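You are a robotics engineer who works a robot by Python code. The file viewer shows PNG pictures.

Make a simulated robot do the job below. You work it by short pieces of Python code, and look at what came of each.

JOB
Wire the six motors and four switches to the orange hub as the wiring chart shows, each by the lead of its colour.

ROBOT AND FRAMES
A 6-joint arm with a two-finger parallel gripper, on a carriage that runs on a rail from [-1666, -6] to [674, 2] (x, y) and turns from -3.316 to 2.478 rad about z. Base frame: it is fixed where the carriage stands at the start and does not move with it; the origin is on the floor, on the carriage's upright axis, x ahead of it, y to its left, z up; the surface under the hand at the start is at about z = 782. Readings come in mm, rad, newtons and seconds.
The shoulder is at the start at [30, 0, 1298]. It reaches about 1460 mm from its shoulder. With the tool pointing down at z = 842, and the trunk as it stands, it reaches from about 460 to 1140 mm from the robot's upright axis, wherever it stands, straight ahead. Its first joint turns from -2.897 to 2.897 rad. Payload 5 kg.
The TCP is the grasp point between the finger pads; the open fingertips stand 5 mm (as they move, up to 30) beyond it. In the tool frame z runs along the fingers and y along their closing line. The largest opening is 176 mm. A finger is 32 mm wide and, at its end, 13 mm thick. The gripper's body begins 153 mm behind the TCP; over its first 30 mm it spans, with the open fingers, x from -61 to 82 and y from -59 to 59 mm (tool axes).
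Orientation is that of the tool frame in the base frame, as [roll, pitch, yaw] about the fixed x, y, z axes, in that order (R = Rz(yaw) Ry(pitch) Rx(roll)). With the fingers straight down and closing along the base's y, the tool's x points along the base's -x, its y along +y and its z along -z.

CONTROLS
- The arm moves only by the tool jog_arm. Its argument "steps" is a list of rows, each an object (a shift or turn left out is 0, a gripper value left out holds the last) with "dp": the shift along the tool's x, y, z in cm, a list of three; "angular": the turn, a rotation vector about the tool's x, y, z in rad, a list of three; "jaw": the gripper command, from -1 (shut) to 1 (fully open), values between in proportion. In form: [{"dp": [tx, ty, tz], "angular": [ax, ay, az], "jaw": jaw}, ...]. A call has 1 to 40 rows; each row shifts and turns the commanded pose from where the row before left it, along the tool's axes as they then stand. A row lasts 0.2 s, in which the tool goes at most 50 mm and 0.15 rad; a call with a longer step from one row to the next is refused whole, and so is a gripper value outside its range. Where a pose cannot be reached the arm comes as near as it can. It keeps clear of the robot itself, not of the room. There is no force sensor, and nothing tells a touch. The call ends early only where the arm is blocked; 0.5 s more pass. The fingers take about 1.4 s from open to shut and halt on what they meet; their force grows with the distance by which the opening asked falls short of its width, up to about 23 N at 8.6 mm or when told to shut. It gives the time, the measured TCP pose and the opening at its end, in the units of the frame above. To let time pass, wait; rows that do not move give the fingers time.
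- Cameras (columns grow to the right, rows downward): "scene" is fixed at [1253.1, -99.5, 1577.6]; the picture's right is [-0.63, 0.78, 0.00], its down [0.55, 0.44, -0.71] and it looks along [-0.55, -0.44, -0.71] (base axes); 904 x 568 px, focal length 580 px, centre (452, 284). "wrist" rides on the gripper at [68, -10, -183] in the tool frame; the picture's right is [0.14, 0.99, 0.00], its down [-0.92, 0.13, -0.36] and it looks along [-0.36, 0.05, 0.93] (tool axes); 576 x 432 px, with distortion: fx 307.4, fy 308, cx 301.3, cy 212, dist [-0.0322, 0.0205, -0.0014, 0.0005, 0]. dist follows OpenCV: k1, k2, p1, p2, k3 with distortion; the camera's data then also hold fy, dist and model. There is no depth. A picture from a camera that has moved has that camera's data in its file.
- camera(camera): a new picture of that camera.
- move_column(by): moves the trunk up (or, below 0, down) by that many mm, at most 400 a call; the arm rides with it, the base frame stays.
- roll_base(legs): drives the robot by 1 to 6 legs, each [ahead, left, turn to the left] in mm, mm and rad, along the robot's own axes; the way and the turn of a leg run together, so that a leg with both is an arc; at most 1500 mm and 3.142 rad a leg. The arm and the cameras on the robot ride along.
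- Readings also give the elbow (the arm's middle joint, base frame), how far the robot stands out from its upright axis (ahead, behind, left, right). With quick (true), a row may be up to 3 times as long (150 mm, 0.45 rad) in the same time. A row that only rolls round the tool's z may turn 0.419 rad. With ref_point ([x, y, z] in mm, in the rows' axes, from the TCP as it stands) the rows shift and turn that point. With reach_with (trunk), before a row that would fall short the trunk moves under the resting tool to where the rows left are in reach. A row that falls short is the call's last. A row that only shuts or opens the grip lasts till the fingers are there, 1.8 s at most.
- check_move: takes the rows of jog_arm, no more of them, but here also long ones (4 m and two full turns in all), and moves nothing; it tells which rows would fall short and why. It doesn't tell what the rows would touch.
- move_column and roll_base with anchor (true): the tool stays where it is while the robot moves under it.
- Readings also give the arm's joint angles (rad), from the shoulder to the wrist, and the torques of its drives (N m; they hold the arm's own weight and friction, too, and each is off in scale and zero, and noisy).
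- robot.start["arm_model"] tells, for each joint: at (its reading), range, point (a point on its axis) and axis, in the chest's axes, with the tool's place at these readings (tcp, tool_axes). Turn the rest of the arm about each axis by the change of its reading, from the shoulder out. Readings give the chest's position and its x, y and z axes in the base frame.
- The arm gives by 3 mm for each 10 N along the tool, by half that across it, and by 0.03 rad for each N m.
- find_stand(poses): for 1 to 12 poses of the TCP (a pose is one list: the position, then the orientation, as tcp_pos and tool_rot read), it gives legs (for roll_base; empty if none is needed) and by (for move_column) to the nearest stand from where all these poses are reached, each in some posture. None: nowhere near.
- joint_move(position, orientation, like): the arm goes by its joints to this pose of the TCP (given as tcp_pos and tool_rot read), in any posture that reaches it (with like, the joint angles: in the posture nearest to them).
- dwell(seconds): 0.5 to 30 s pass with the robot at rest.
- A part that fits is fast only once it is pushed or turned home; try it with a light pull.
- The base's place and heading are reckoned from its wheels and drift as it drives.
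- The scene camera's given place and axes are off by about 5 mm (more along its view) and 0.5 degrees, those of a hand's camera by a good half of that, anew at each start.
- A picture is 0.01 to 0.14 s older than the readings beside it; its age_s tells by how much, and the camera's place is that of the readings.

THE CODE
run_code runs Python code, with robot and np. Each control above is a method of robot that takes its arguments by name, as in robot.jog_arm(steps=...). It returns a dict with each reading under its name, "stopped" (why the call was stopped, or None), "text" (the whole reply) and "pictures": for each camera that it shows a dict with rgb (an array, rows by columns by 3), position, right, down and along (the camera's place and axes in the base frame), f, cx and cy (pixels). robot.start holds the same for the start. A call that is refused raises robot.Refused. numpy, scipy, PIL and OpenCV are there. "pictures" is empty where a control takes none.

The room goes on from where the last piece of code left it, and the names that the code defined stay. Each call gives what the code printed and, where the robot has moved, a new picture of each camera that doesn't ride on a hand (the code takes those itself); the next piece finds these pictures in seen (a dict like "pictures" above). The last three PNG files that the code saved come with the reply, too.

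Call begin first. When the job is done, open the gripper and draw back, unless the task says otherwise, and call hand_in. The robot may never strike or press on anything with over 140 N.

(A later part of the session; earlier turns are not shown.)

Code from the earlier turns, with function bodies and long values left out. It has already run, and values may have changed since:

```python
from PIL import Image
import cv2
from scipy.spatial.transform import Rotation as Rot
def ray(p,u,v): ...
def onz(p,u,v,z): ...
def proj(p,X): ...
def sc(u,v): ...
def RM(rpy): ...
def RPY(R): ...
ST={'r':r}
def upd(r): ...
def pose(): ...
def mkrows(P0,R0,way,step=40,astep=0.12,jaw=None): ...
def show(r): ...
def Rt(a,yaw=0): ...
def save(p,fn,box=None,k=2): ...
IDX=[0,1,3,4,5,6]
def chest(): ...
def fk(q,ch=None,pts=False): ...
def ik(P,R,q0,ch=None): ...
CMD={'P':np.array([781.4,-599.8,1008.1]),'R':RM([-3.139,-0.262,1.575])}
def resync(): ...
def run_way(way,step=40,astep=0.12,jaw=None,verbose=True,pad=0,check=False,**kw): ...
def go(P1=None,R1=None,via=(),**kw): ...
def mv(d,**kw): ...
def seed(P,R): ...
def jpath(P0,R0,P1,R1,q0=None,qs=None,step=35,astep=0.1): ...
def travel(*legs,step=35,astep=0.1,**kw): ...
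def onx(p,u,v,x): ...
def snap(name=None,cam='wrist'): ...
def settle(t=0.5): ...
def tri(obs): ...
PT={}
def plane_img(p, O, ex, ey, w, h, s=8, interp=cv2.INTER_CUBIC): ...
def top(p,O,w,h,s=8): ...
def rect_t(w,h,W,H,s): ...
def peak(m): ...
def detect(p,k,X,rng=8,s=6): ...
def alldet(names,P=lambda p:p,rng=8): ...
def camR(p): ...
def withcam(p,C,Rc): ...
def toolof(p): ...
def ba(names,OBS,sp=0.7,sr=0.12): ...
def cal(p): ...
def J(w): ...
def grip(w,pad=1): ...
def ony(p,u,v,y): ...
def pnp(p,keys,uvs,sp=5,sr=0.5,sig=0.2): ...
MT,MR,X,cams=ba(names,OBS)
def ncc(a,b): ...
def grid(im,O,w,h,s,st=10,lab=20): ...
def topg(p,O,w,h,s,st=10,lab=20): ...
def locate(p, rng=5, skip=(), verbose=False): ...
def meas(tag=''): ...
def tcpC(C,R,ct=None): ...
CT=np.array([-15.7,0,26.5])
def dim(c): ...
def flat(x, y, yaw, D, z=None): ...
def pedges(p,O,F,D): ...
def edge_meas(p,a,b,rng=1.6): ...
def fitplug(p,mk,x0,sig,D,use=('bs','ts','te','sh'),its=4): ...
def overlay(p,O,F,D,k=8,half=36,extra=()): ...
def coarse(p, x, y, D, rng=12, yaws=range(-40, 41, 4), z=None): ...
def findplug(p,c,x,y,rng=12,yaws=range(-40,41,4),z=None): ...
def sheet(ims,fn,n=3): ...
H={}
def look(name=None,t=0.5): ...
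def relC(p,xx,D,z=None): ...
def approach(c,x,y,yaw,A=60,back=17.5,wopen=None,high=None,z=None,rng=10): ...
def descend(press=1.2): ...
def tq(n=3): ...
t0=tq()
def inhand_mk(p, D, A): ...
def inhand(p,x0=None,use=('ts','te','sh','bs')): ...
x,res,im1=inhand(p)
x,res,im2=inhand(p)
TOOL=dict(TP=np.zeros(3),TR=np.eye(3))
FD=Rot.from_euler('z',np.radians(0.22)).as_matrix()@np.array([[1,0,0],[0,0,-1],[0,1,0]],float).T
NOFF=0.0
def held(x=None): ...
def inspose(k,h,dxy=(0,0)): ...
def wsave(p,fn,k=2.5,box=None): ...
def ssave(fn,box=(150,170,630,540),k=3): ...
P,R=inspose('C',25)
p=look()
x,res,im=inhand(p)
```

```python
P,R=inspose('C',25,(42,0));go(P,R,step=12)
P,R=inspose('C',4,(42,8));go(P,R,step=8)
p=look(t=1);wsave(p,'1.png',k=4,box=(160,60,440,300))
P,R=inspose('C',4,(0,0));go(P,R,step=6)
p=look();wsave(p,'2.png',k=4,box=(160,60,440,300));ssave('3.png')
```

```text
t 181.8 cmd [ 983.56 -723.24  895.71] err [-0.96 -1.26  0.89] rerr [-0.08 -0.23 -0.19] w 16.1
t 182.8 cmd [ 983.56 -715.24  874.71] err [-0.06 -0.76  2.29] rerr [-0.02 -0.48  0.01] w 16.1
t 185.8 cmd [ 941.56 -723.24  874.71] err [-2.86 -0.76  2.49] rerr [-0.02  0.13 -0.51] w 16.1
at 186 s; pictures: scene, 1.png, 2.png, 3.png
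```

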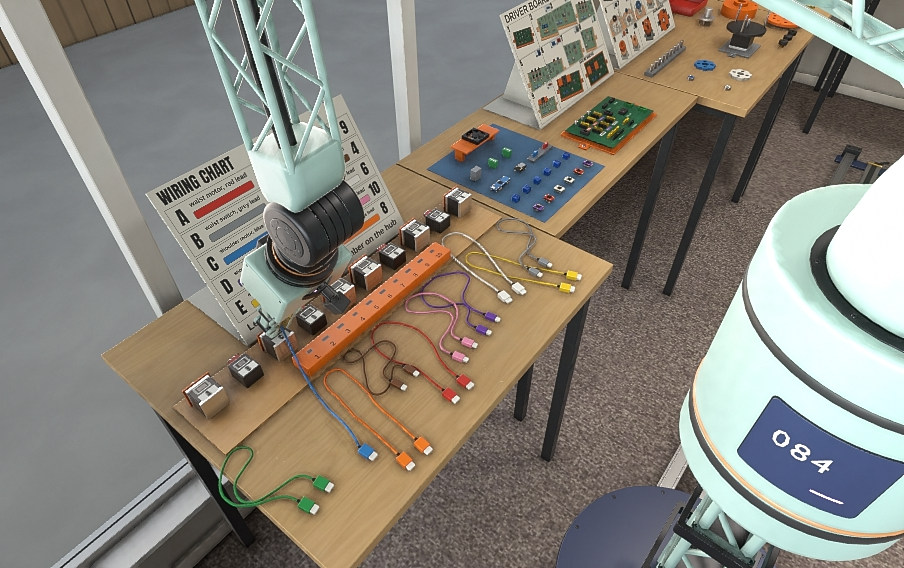

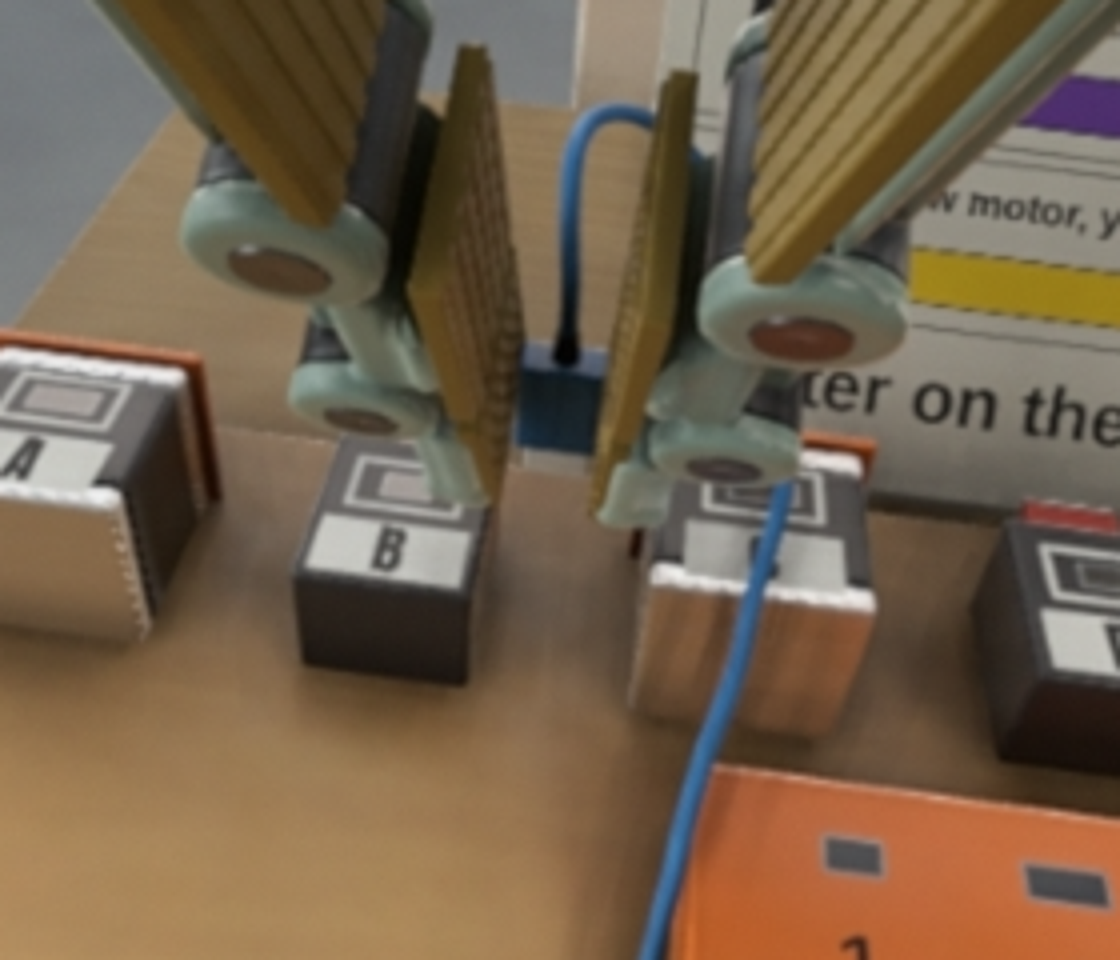

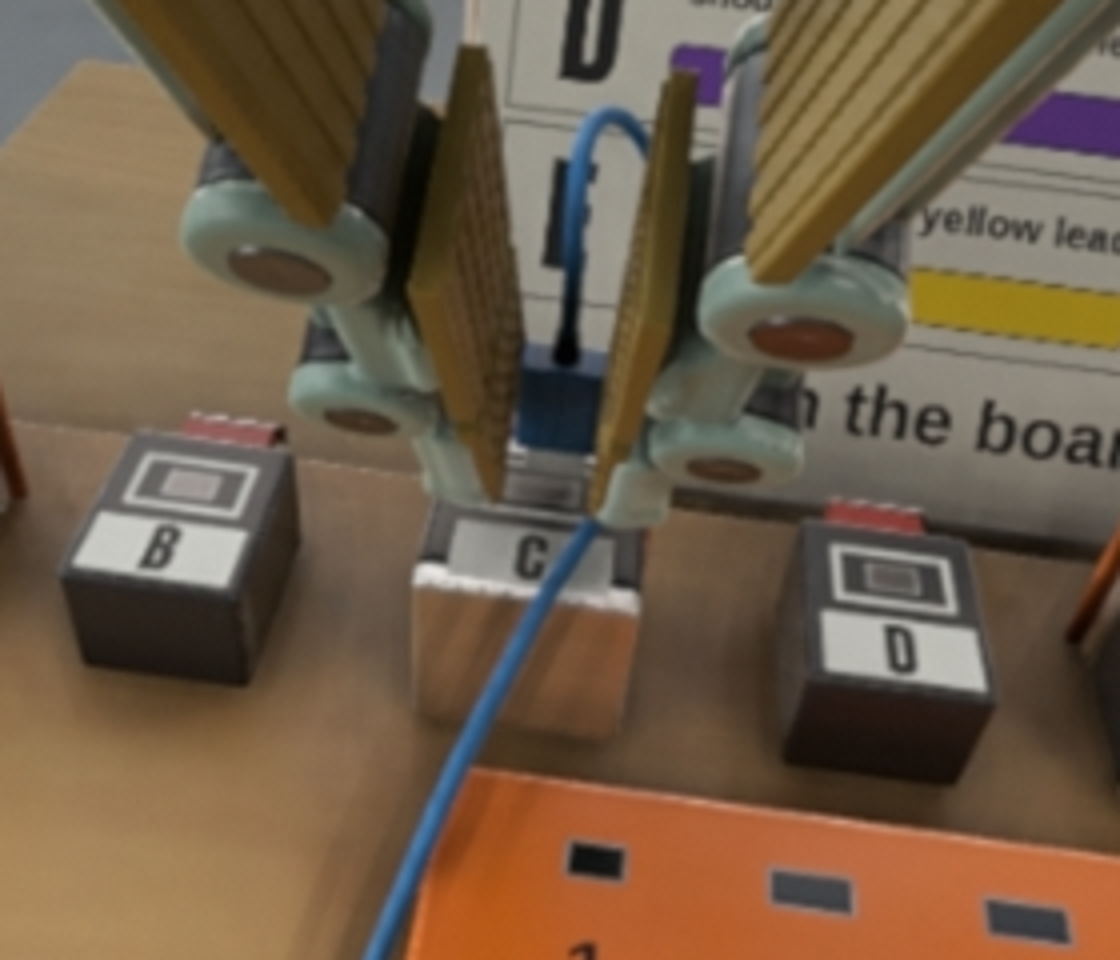

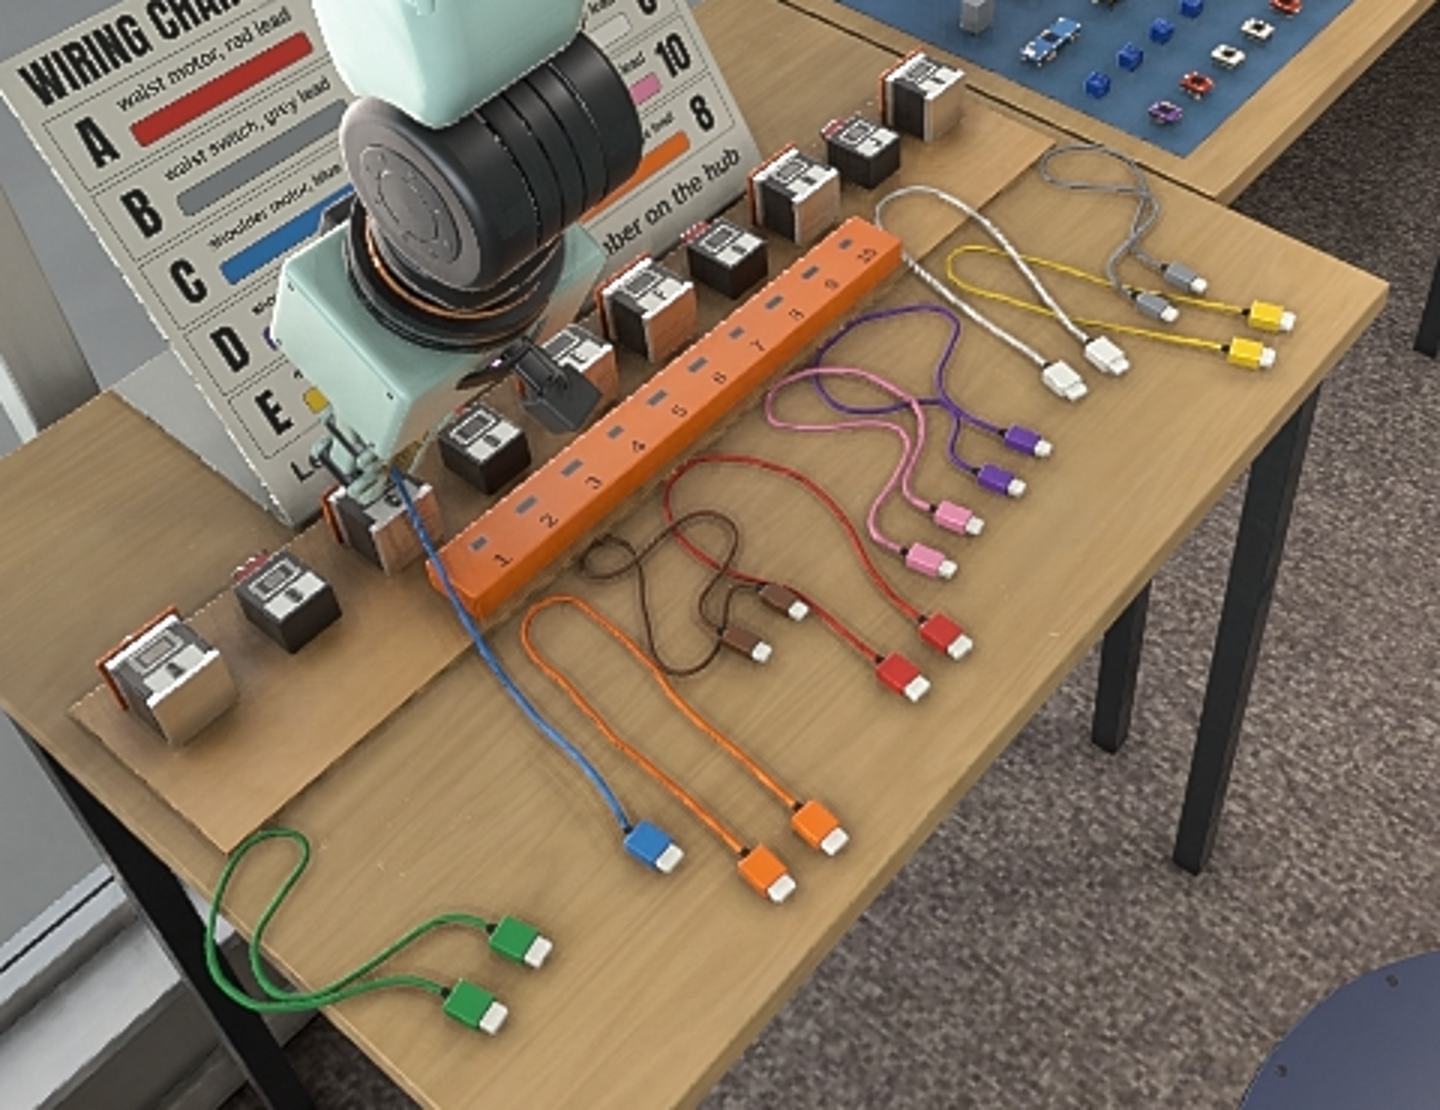

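```python
P,R=inspose('C',0.5,(-30,0));go(P,R,step=6)
p=look();wsave(p,'1.png',k=4,box=(160,60,440,300))
P,R=inspose('C',1.5,(1,0));go(P,R,step=6)
p=look();wsave(p,'2.png',k=4,box=(160,60,440,300))
def tiperr(k,p=None,verbose=True):
    q=locate(p or (settle(),snap())[1],skip=H.get('skip',()));tip,F=held()
    e=q['TP']+q['TR']@tip-PT[k];re=np.degrees(Rot.from_matrix(q['TR']@F@FD.T).as_rotvec())
    if verbose: print('  tip-socket',e,'rot',re,'n',q['n'],'rms %.2f'%q['rms'],'tq',ST['r']['joint torques'])
    return e,re,q
e,re,q=tiperr('C')
```

```text
t 187.9 cmd [ 911.56 -723.24  871.21] err [-2.66  0.64  1.19] rerr [ 0.03  0.23 -0.51] w 16.1
t 190.0 cmd [ 942.56 -723.24  872.21] err [-1.26  0.84  1.59] rerr [ 0.03  0.23 -0.51] w 16.1
  tip-socket [-0.43 -0.07  2.71] rot [ 0.05  0.06 -0.36] n 7 rms 0.06 tq [-6.25, -43.32, 0.47, -0.21, 0.53, -0.95, 0.14]
at 191 s; pictures: scene, 1.png, 2.png
```

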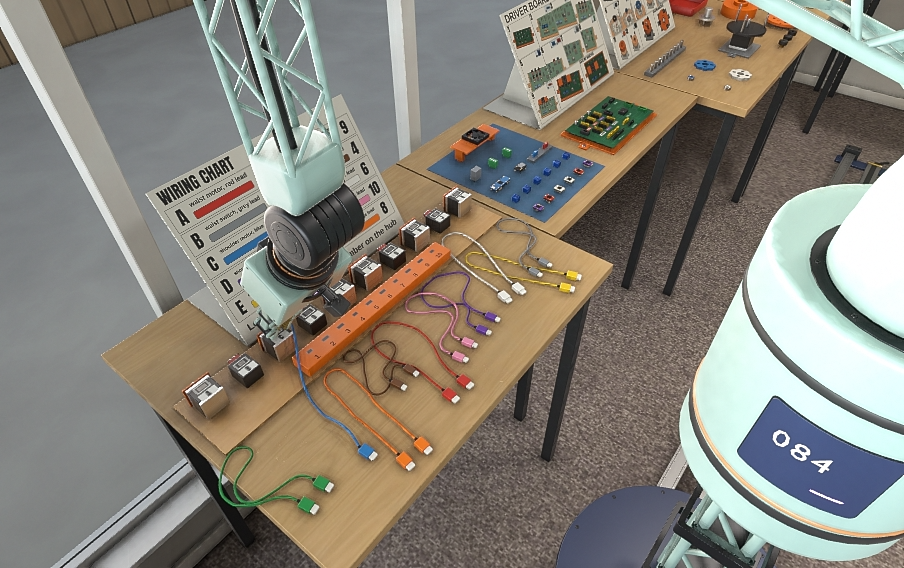

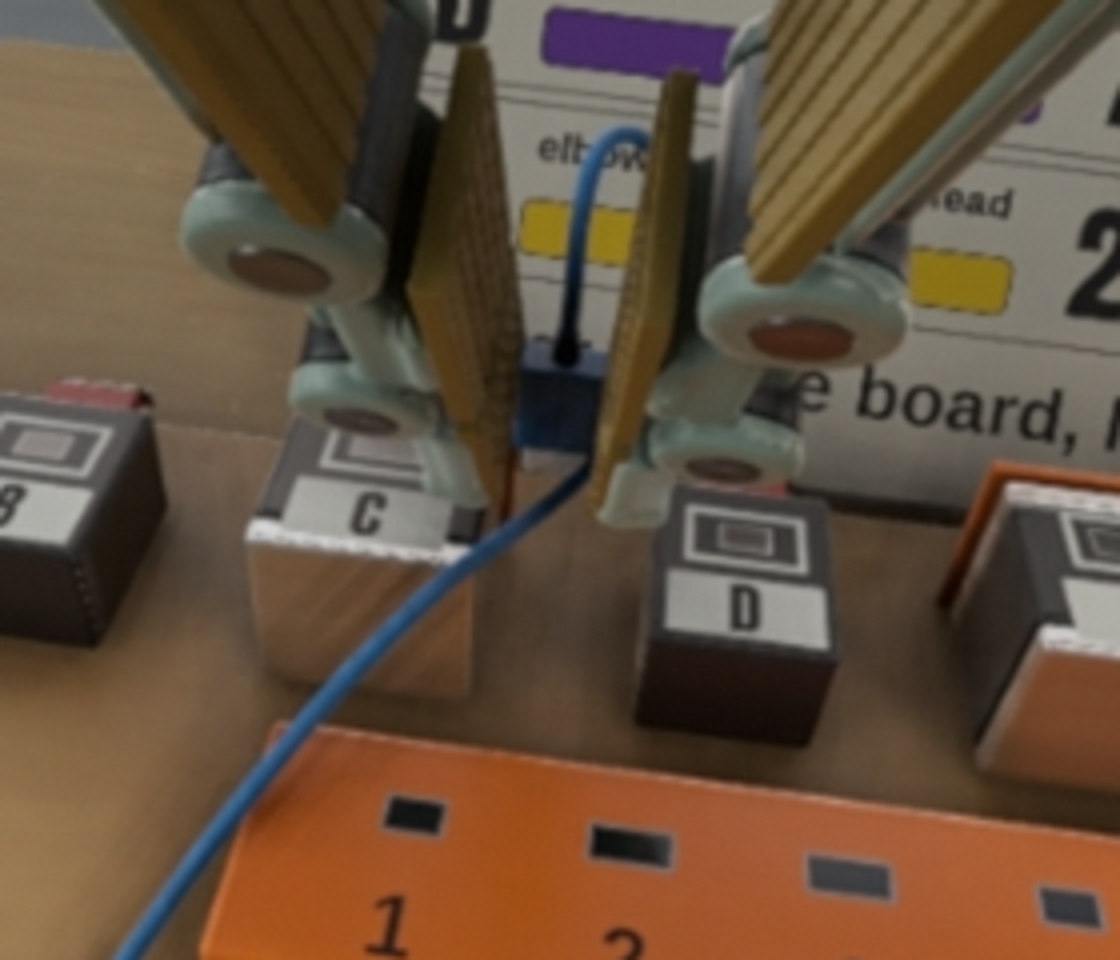

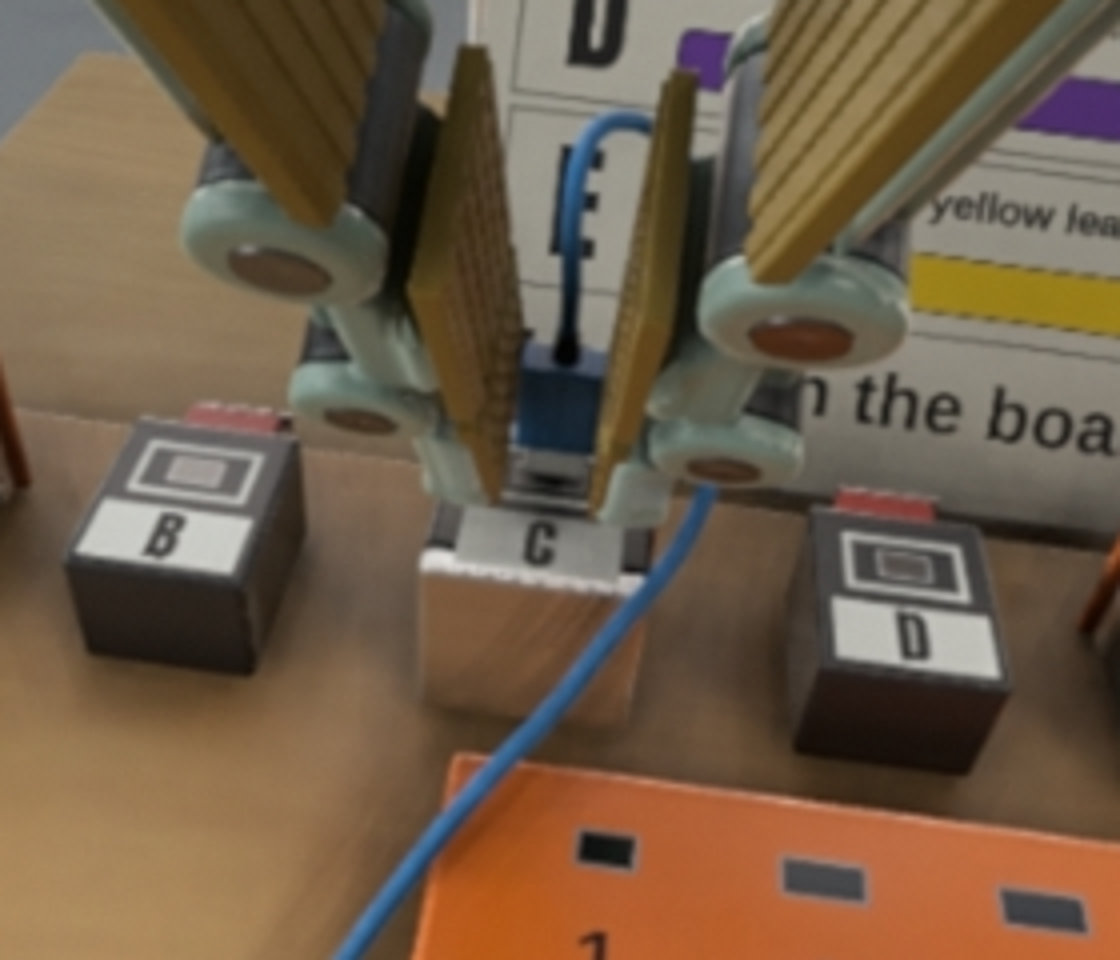

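```python
def crop(p,k=6,box=(262,150,342,230)):
    return cv2.resize(np.ascontiguousarray(p['rgb'][box[1]:box[3],box[0]:box[2]][::-1,::-1]),None,fx=k,fy=k,interpolation=cv2.INTER_CUBIC)
def force(t,t0):
    # force on the tool from the change of the drive torques
    q=np.array(ST['r']['joint angles']);P0,R0=fk(q);tip=held()[0] if 'ih' in H else CT;X0=P0+R0@tip;Jm=[]
    for i in IDX:
        qq=q.copy();qq[i]+=1e-4;P,R=fk(qq);Jm.append((P+R@tip-X0)/1e-4/1000)
    w=1/np.array([.9,1.2,.6,.2,.12,.12]);return np.linalg.lstsq(np.array(Jm)*w[:,None],-(np.array(t)-t0)[IDX]*w,rcond=None)[0]
t0=tq();ims=[crop(q)];z0=CMD['P'][2]-e[2]
for i in range(5):
    mv([0.3 if i==0 else 0,0,-1.5],verbose=False);e,re,q=tiperr('C');F_=force(tq(2),t0);print('cmd depth %.1f'%(CMD['P'][2]-z0),'F',F_);ims.append(crop(q))
    if F_[2]>10: break
sheet(ims,'1.png')
```

```text
tip-socket [-0.46 -0.    1.54] rot [-0.05  0.06 -0.34] n 7 rms 0.05 tq [-6.92, -43.44, 1.13, 1.56, 0.16, -0.84, 0.2]
cmd depth 1.2 F [ 0.41 -1.1  -0.56]
  tip-socket [-0.5   0.    0.19] rot [-0.07  0.03 -0.32] n 7 rms 0.05 tq [-7.61, -42.13, 2.22, 1.56, 0.44, -0.56, 0.38]
cmd depth -0.3 F [-0.25 -0.75 -0.05]
  tip-socket [-0.47 -0.01 -0.24] rot [-0.21  0.06 -0.33] n 7 rms 0.05 tq [-6.23, -41.17, 1.71, 0.28, 0.17, -0.13, 0.09]
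cmd depth -1.8 F [-0.29 -1.11  1.57]
  tip-socket [-0.11 -0.1  -1.26] rot [-0.17  0.17 -0.4 ] n 7 rms 0.05 tq [-6.62, -41.54, 2.64, 0.46, -0.43, -0.31, 0.21]
cmd depth -3.3 F [-1.24  0.89  4.71]
  tip-socket [ 0.04 -0.03 -1.89] rot [-0.29  0.35 -0.51] n 7 rms 0.05 tq [-7.49, -40.76, 1.73, -0.08, -0.35, 0.14, -0.04]
cmd depth -4.8 F [-2.48 -0.67  3.77]
at 200 s; pictures: scene, 1.png
```

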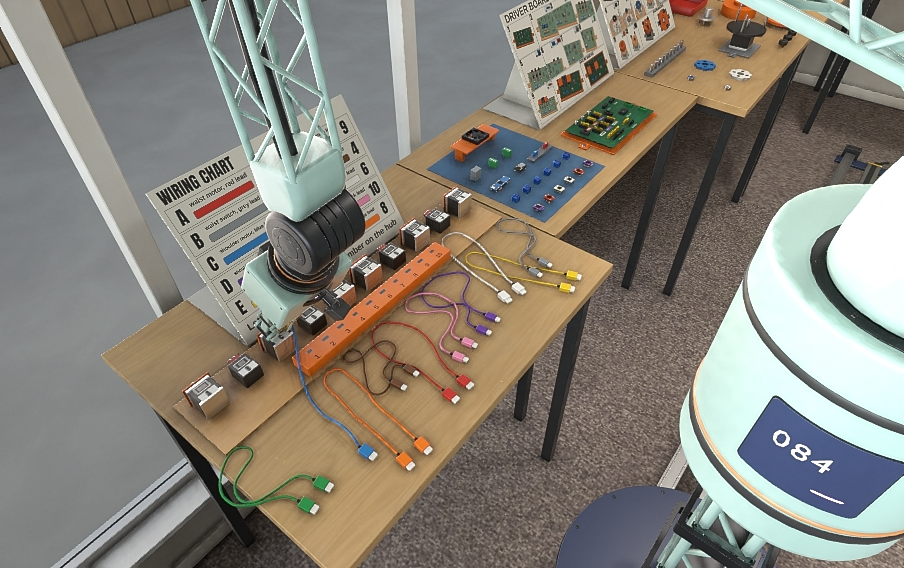

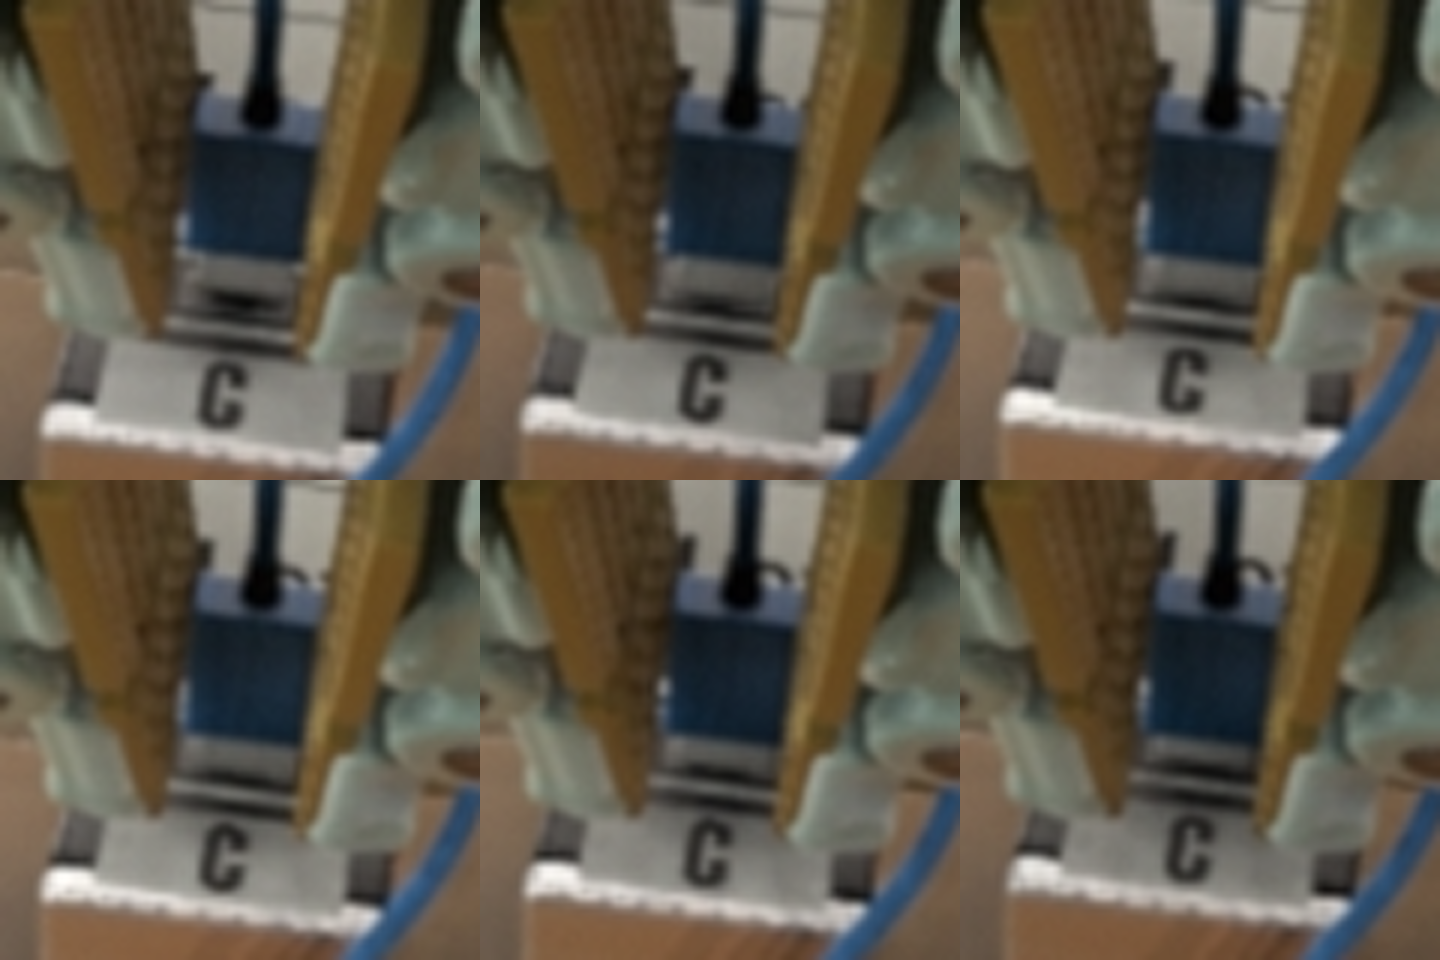

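```python
ims=[]
for i in range(6):
    mv([0,0,-1.5],verbose=False);e,re,q=tiperr('C');F_=force(tq(2),t0);print('cmd depth %.1f'%(CMD['P'][2]-z0),'F',F_);ims.append(crop(q))
    if F_[2]>16: break
sheet(ims,'1.png')
```

```text
tip-socket [ 0.2  -0.03 -2.33] rot [-0.49  0.11 -0.38] n 7 rms 0.03 tq [-9.06, -38.81, 1.31, 0.45, -0.18, 0.51, 0.09]
cmd depth -6.3 F [-0.75 -2.77  2.87]
  tip-socket [ 0.34  0.01 -4.31] rot [-0.4   0.1  -0.36] n 7 rms 0.03 tq [-7.52, -39.45, 0.42, 1.81, -0.3, 0.12, 0.14]
cmd depth -7.8 F [ 0.07 -0.83  4.58]
  tip-socket [ 0.2   0.03 -6.27] rot [-0.25  0.04 -0.27] n 7 rms 0.03 tq [-5.07, -40.42, 2.12, 1.14, 0.54, 0.13, 0.34]
cmd depth -9.3 F [0.68 0.44 3.94]
  tip-socket [ 0.2   0.09 -6.54] rot [-0.35  0.05 -0.3 ] n 7 rms 0.02 tq [-5.94, -39.84, 1.88, 1.14, 0.41, -0.22, 0.05]
cmd depth -10.8 F [1.33 0.85 5.55]
  tip-socket [ 0.2   0.04 -6.76] rot [-0.66  0.08 -0.36] n 7 rms 0.03 tq [-6.35, -34.45, 2.46, 1.19, -0.28, 0.85, 0.24]
cmd depth -12.3 F [-0.59 -1.1   8.05]
  tip-socket [ 0.13 -0.05 -7.25] rot [-0.8  0.  -0.3] n 7 rms 0.02 tq [-5.71, -33.66, 1.51, 0.1, -0.05, 1.35, 0.2]
cmd depth -13.8 F [ 0.21  1.49 13.04]
at 209 s; pictures: scene, 1.png
```

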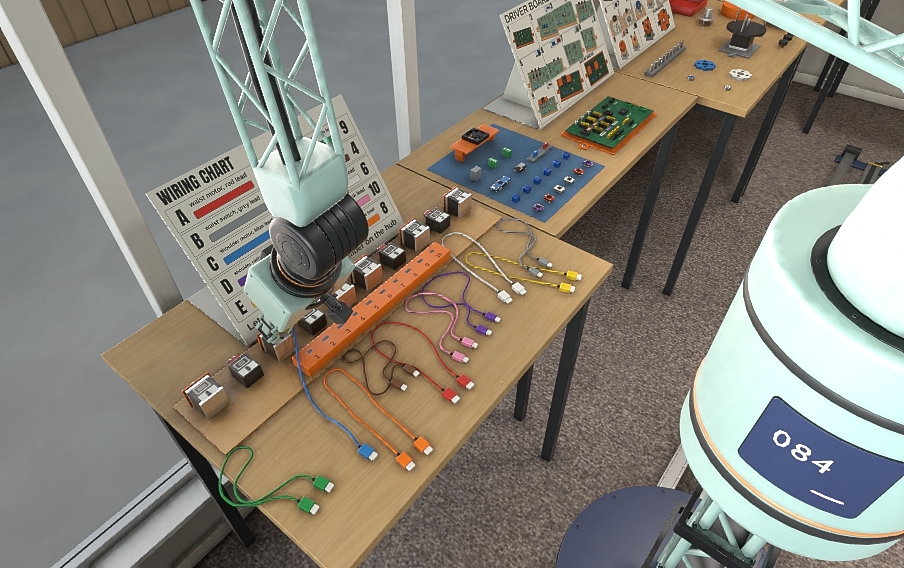

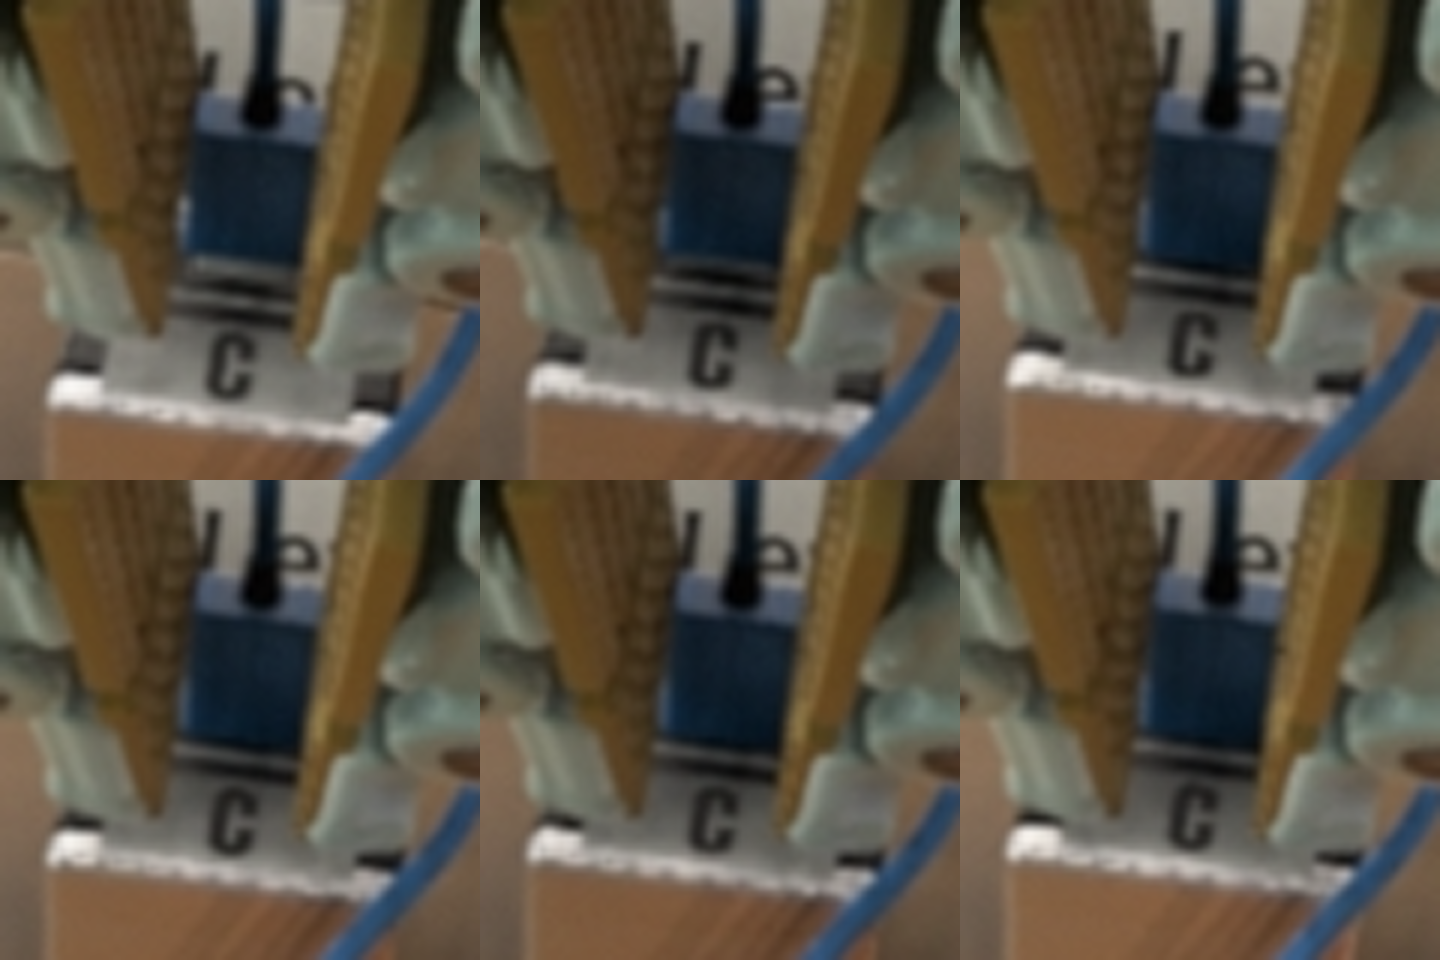

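```python
ims=[]
for i in range(3):
    mv([0,0,-1.5],verbose=False);e,re,q=tiperr('C');F_=force(tq(2),t0);print('cmd depth %.1f'%(CMD['P'][2]-z0),'F',F_,inhand(q,use=('sh','bs'))[0]);ims.append(crop(q))
    if F_[2]>24: break
for i in range(3):
    mv([0,0,3],verbose=False);e,re,q=tiperr('C');F_=force(tq(2),t0);print('cmd depth %.1f'%(CMD['P'][2]-z0),'F',F_,inhand(q,use=('sh','bs'))[0]);ims.append(crop(q))
sheet(ims,'1.png')
```

```text
tip-socket [ 0.1  -0.2  -7.73] rot [-0.86 -0.   -0.3 ] n 7 rms 0.03 tq [-5.28, -32.41, 1.2, 1.7, -0.18, 1.56, 0.03]
cmd depth -15.3 F [ 0.24 -0.06 11.69] [ 0.45 20.8  -0.01]
  tip-socket [ 0.18 -0.25 -9.17] rot [-1.03  0.1  -0.43] n 7 rms 0.04 tq [-8.33, -31.53, -0.02, 2.59, -0.38, 2.33, 0.19]
cmd depth -16.8 F [-1.34 -3.49 10.4 ] [ 0.49 19.39 -0.34]
  tip-socket [ 0.25 -0.14 -9.9 ] rot [-0.98  0.08 -0.47] n 7 rms 0.02 tq [-7.44, -33.11, 1.0, 2.01, -0.66, 2.26, 0.03]
cmd depth -18.3 F [-1.55 -3.2  11.31] [ 0.55 19.31 -0.61]
  tip-socket [  0.21  -0.18 -10.  ] rot [-0.76  0.05 -0.39] n 7 rms 0.03 tq [-8.91, -35.16, 1.18, 2.63, -0.05, 1.28, 0.3]
cmd depth -15.3 F [-0.23 -2.09  7.51] [ 0.59 19.34 -0.83]
  tip-socket [ 0.21 -0.07 -9.84] rot [-0.36  0.16 -0.41] n 7 rms 0.03 tq [-7.28, -40.22, 2.63, 2.39, -0.11, 0.04, -0.02]
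cmd depth -12.3 F [-0.54 -1.37  3.9 ] [ 0.55 19.54 -0.64]
  tip-socket [ 0.23  0.1  -9.56] rot [ 0.04  0.21 -0.43] n 7 rms 0.04 tq [-5.72, -45.29, 1.99, -0.67, 0.49, -0.3, -0.07]
cmd depth -9.3 F [-0.07 -2.4  -2.42] [ 0.5  18.85 -0.25]
at 219 s; pictures: scene, 1.png
```

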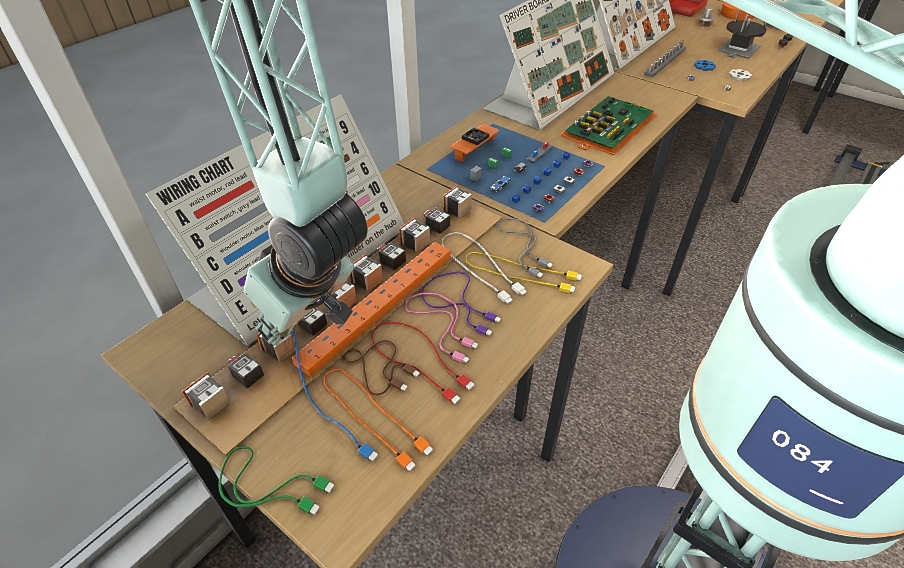

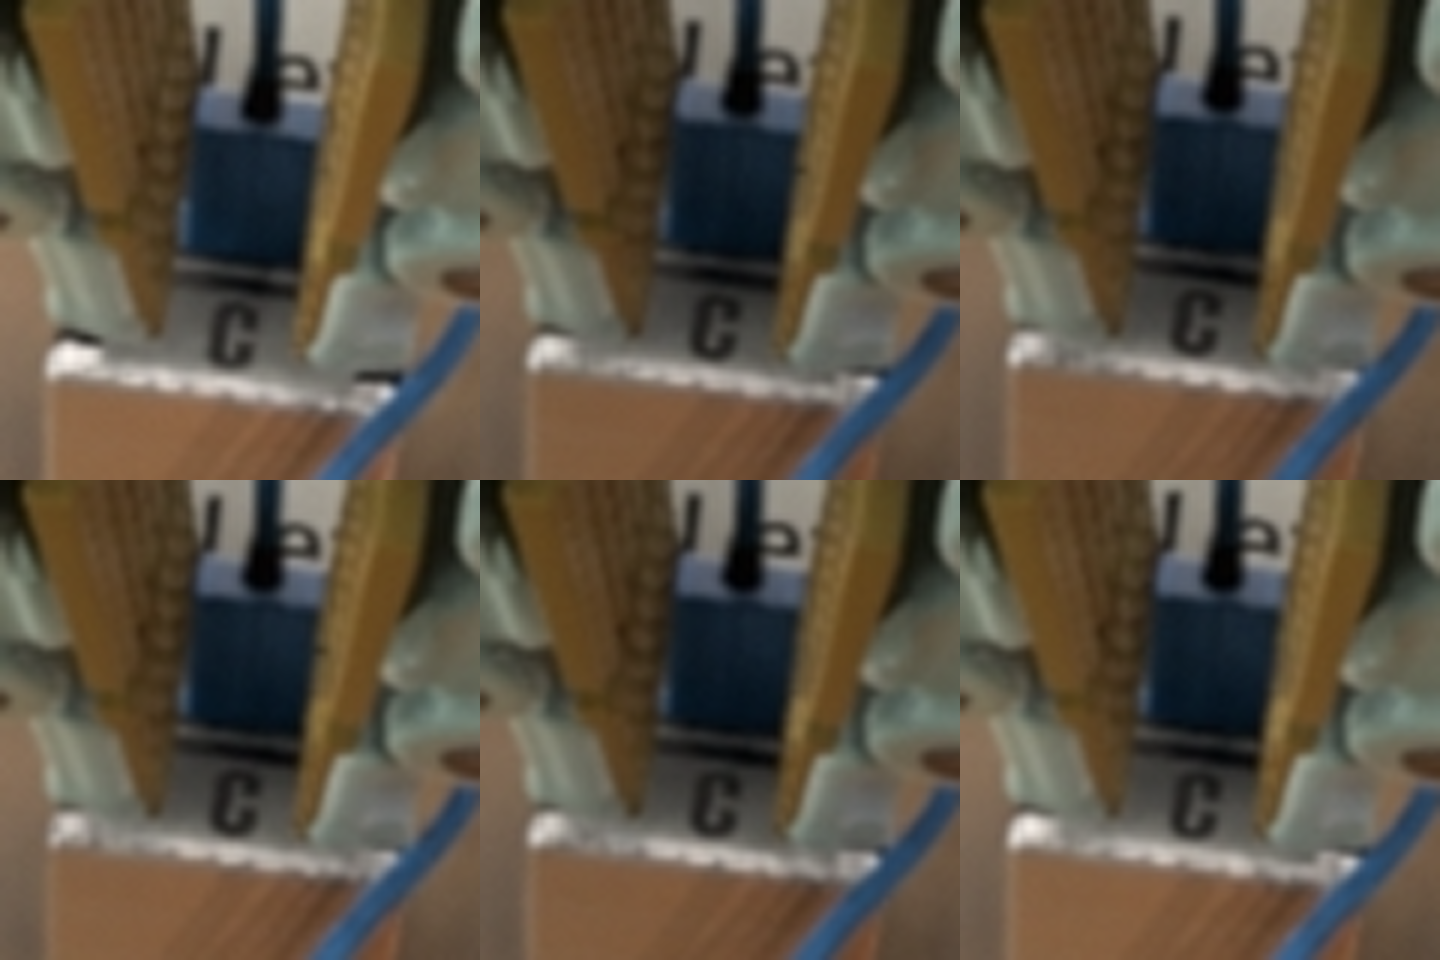

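```python
ims=[]
for i in range(4):
    mv([0,0,1.3],verbose=False);e,re,q=tiperr('C');F_=force(tq(3),t0);print('cmd depth %.1f'%(CMD['P'][2]-z0),'F',F_);ims.append(crop(q))
    if F_[2]<-9: break
sheet(ims,'1.png',2)
```

```text
tip-socket [ 0.24  0.22 -9.27] rot [ 0.33  0.24 -0.43] n 7 rms 0.06 tq [-5.87, -46.44, 1.05, -1.88, 0.71, -0.34, -0.27]
cmd depth -8.0 F [-0.23 -1.19 -4.74]
  tip-socket [ 0.21  0.31 -8.91] rot [ 0.31  0.03 -0.21] n 7 rms 0.05 tq [-4.21, -42.82, 1.84, 2.62, 0.63, -1.3, 0.43]
cmd depth -6.7 F [ 2.24 -2.54 -6.08]
  tip-socket [ 0.14  0.64 -8.06] rot [-0.05 -0.19 -0.19] n 7 rms 0.03 tq [-4.24, -46.43, 2.12, 0.63, 1.47, -1.19, -0.05]
cmd depth -5.4 F [ 3.28 -1.57 -5.67]
  tip-socket [-0.13  0.63 -7.35] rot [ 0.4  -0.14 -0.15] n 7 rms 0.03 tq [-5.37, -47.46, 0.77, 2.46, 0.94, -1.66, 0.34]
cmd depth -4.1 F [ 3.35 -1.36 -6.26]
at 227 s; pictures: scene, 1.png
```

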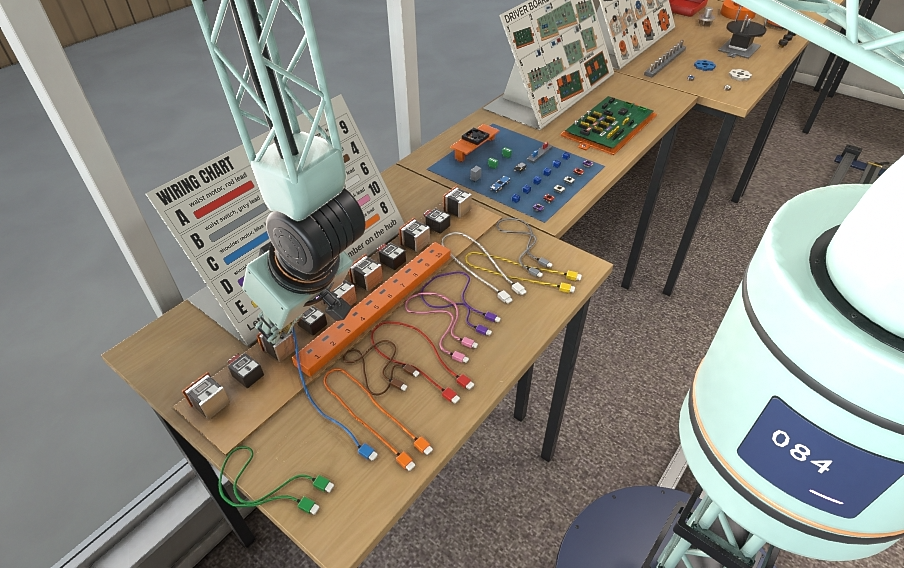

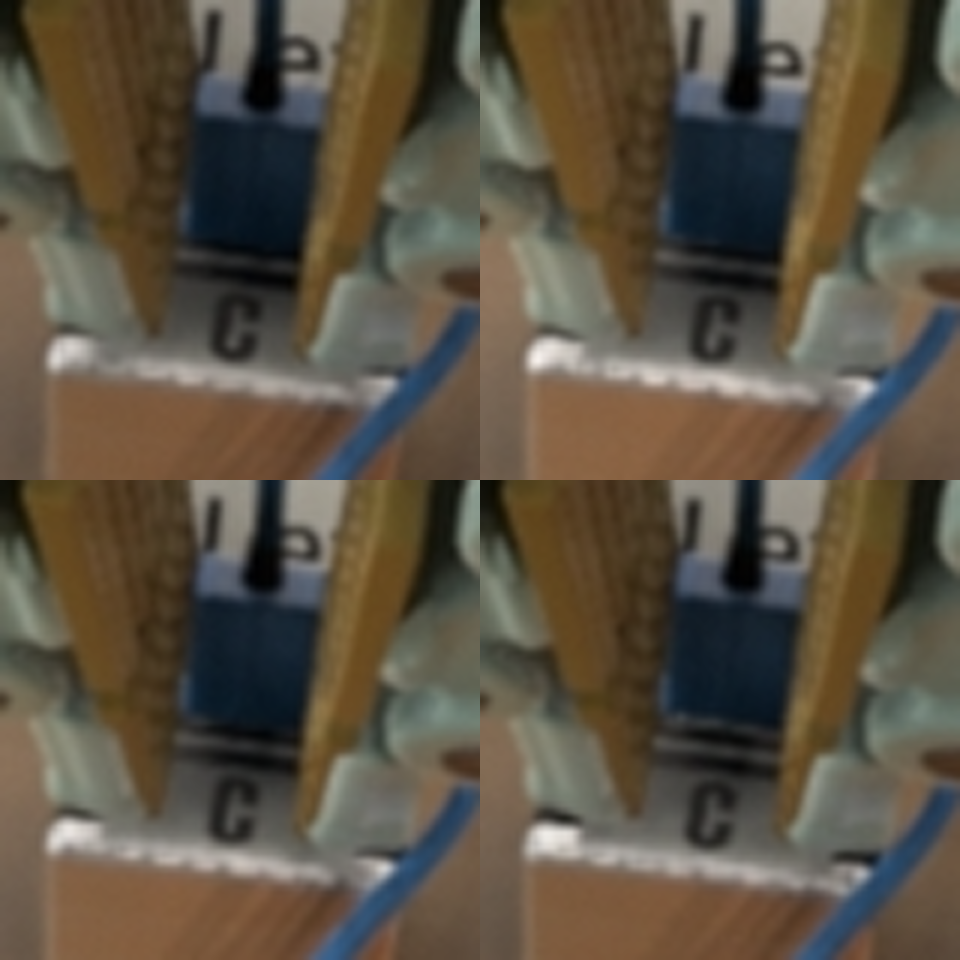

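```python
ims=[]
for d in [5,3,2,1.5,1.5]:
    mv([0,0,-d],verbose=False,step=2);e,re,q=tiperr('C');F_=force(tq(2),t0);print('cmd depth %.1f'%(CMD['P'][2]-z0),'F',F_);ims.append(crop(q))
mv([0,0,6],verbose=False,step=3);e,re,q=tiperr('C')
print(grip(26,2));e,re,q=tiperr('C');ims.append(crop(q))
sheet(ims,'1.png')
go(CMD['P']+[0,25,25],step=8)
go(CMD['P']+[0,40,20],step=15)
grip(120)
R=Rt(-52);travel((PT['C']+[0,0,8]-R@np.array([0,0,45.]),R))
q=locate((settle(),snap('insC'))[1],skip='C',verbose=True)
def front(q,k,w=44,h=44,s=12,dy=4,zc=12): 
    im=plane_img(q,PT[k]+[0,dy,zc],[-1,0,0],[0,0,-1],w,h,s).copy()
    for z in range(-4,31,2):
        v=int((h/2+zc-z)*s);cv2.line(im,(0,v),(25 if z%10 else 60,v),(0,255,255),1);cv2.line(im,(w*s-(25 if z%10 else 60),v),(w*s,v),(0,255,255),1)
    for z in (0,20):
        v=int((h/2+zc-z)*s)
        for x in (-13,11): cv2.line(im,(int((w/2+x)*s),v),(int((w/2+x+2)*s),v),(255,0,0),1)
    return im
Image.fromarray(front(q,'C',s=20)).save('2.png');wsave(q,'3.png')
```

```text
tip-socket [-0.32  0.57 -7.59] rot [ 0.21  0.11 -0.33] n 7 rms 0.05 tq [-5.55, -41.33, 1.64, -0.77, 0.55, -0.23, 0.06]
cmd depth -9.1 F [-0.   -0.43  1.25]
  tip-socket [-0.22  0.58 -9.57] rot [-0.13  0.02 -0.31] n 7 rms 0.03 tq [-6.14, -40.02, 1.39, 1.38, -0.04, -0.05, 0.07]
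cmd depth -12.1 F [-0.15 -1.76  2.78]
  tip-socket [-0.22  0.55 -9.65] rot [-0.34  0.03 -0.34] n 7 rms 0.04 tq [-6.4, -35.14, 2.71, 1.2, 0.14, 0.48, 0.03]
cmd depth -14.1 F [-0.14 -0.18  7.37]
  tip-socket [-0.1   0.47 -9.86] rot [-0.56  0.04 -0.36] n 7 rms 0.04 tq [-6.4, -34.22, 0.66, 2.17, -0.34, 1.31, 0.28]
cmd depth -15.6 F [-1.49  0.27 10.82]
  tip-socket [-0.01  0.29 -9.97] rot [-0.77  0.02 -0.4 ] n 7 rms 0.04 tq [-7.64, -33.16, 1.73, 4.48, -0.69, 1.89, 0.01]
cmd depth -17.1 F [-1.53 -1.9  10.6 ]
  tip-socket [ 0.02  0.43 -9.9 ] rot [-0.01  0.   -0.33] n 7 rms 0.03 tq [-7.16, -42.02, 1.43, 1.69, -0.26, -0.17, 0.32]
27.6
  tip-socket [-0.36  0.27 -9.58] rot [-0.03 -0.07 -0.29] n 7 rms 0.03 tq [-6.82, -39.08, 0.69, 2.29, -0.34, 0.3, 0.34]
t 239.9 cmd [ 942.86 -698.24  883.41] err [-0.76  0.54  0.39] rerr [ 0.03 -0.13 -0.48] w 26.0
t 240.9 cmd [ 942.86 -658.24  903.41] err [-1.86  0.94  0.59] rerr [-0.14 -0.18 -0.39] w 26.0
t 243.5 cmd [ 941.6  -710.62  864.11] err [-2.5   1.32  0.39] rerr [ 0.6  -0.24 -0.49] w 119.5
['B', 'D', '1', '2', '3', '4', '5'] [ 0.17 -0.46 -0.19 -0.01  0.05  0.07] 0.03516955601478351
at 244 s; pictures: scene, 1.png, 2.png, 3.png
```

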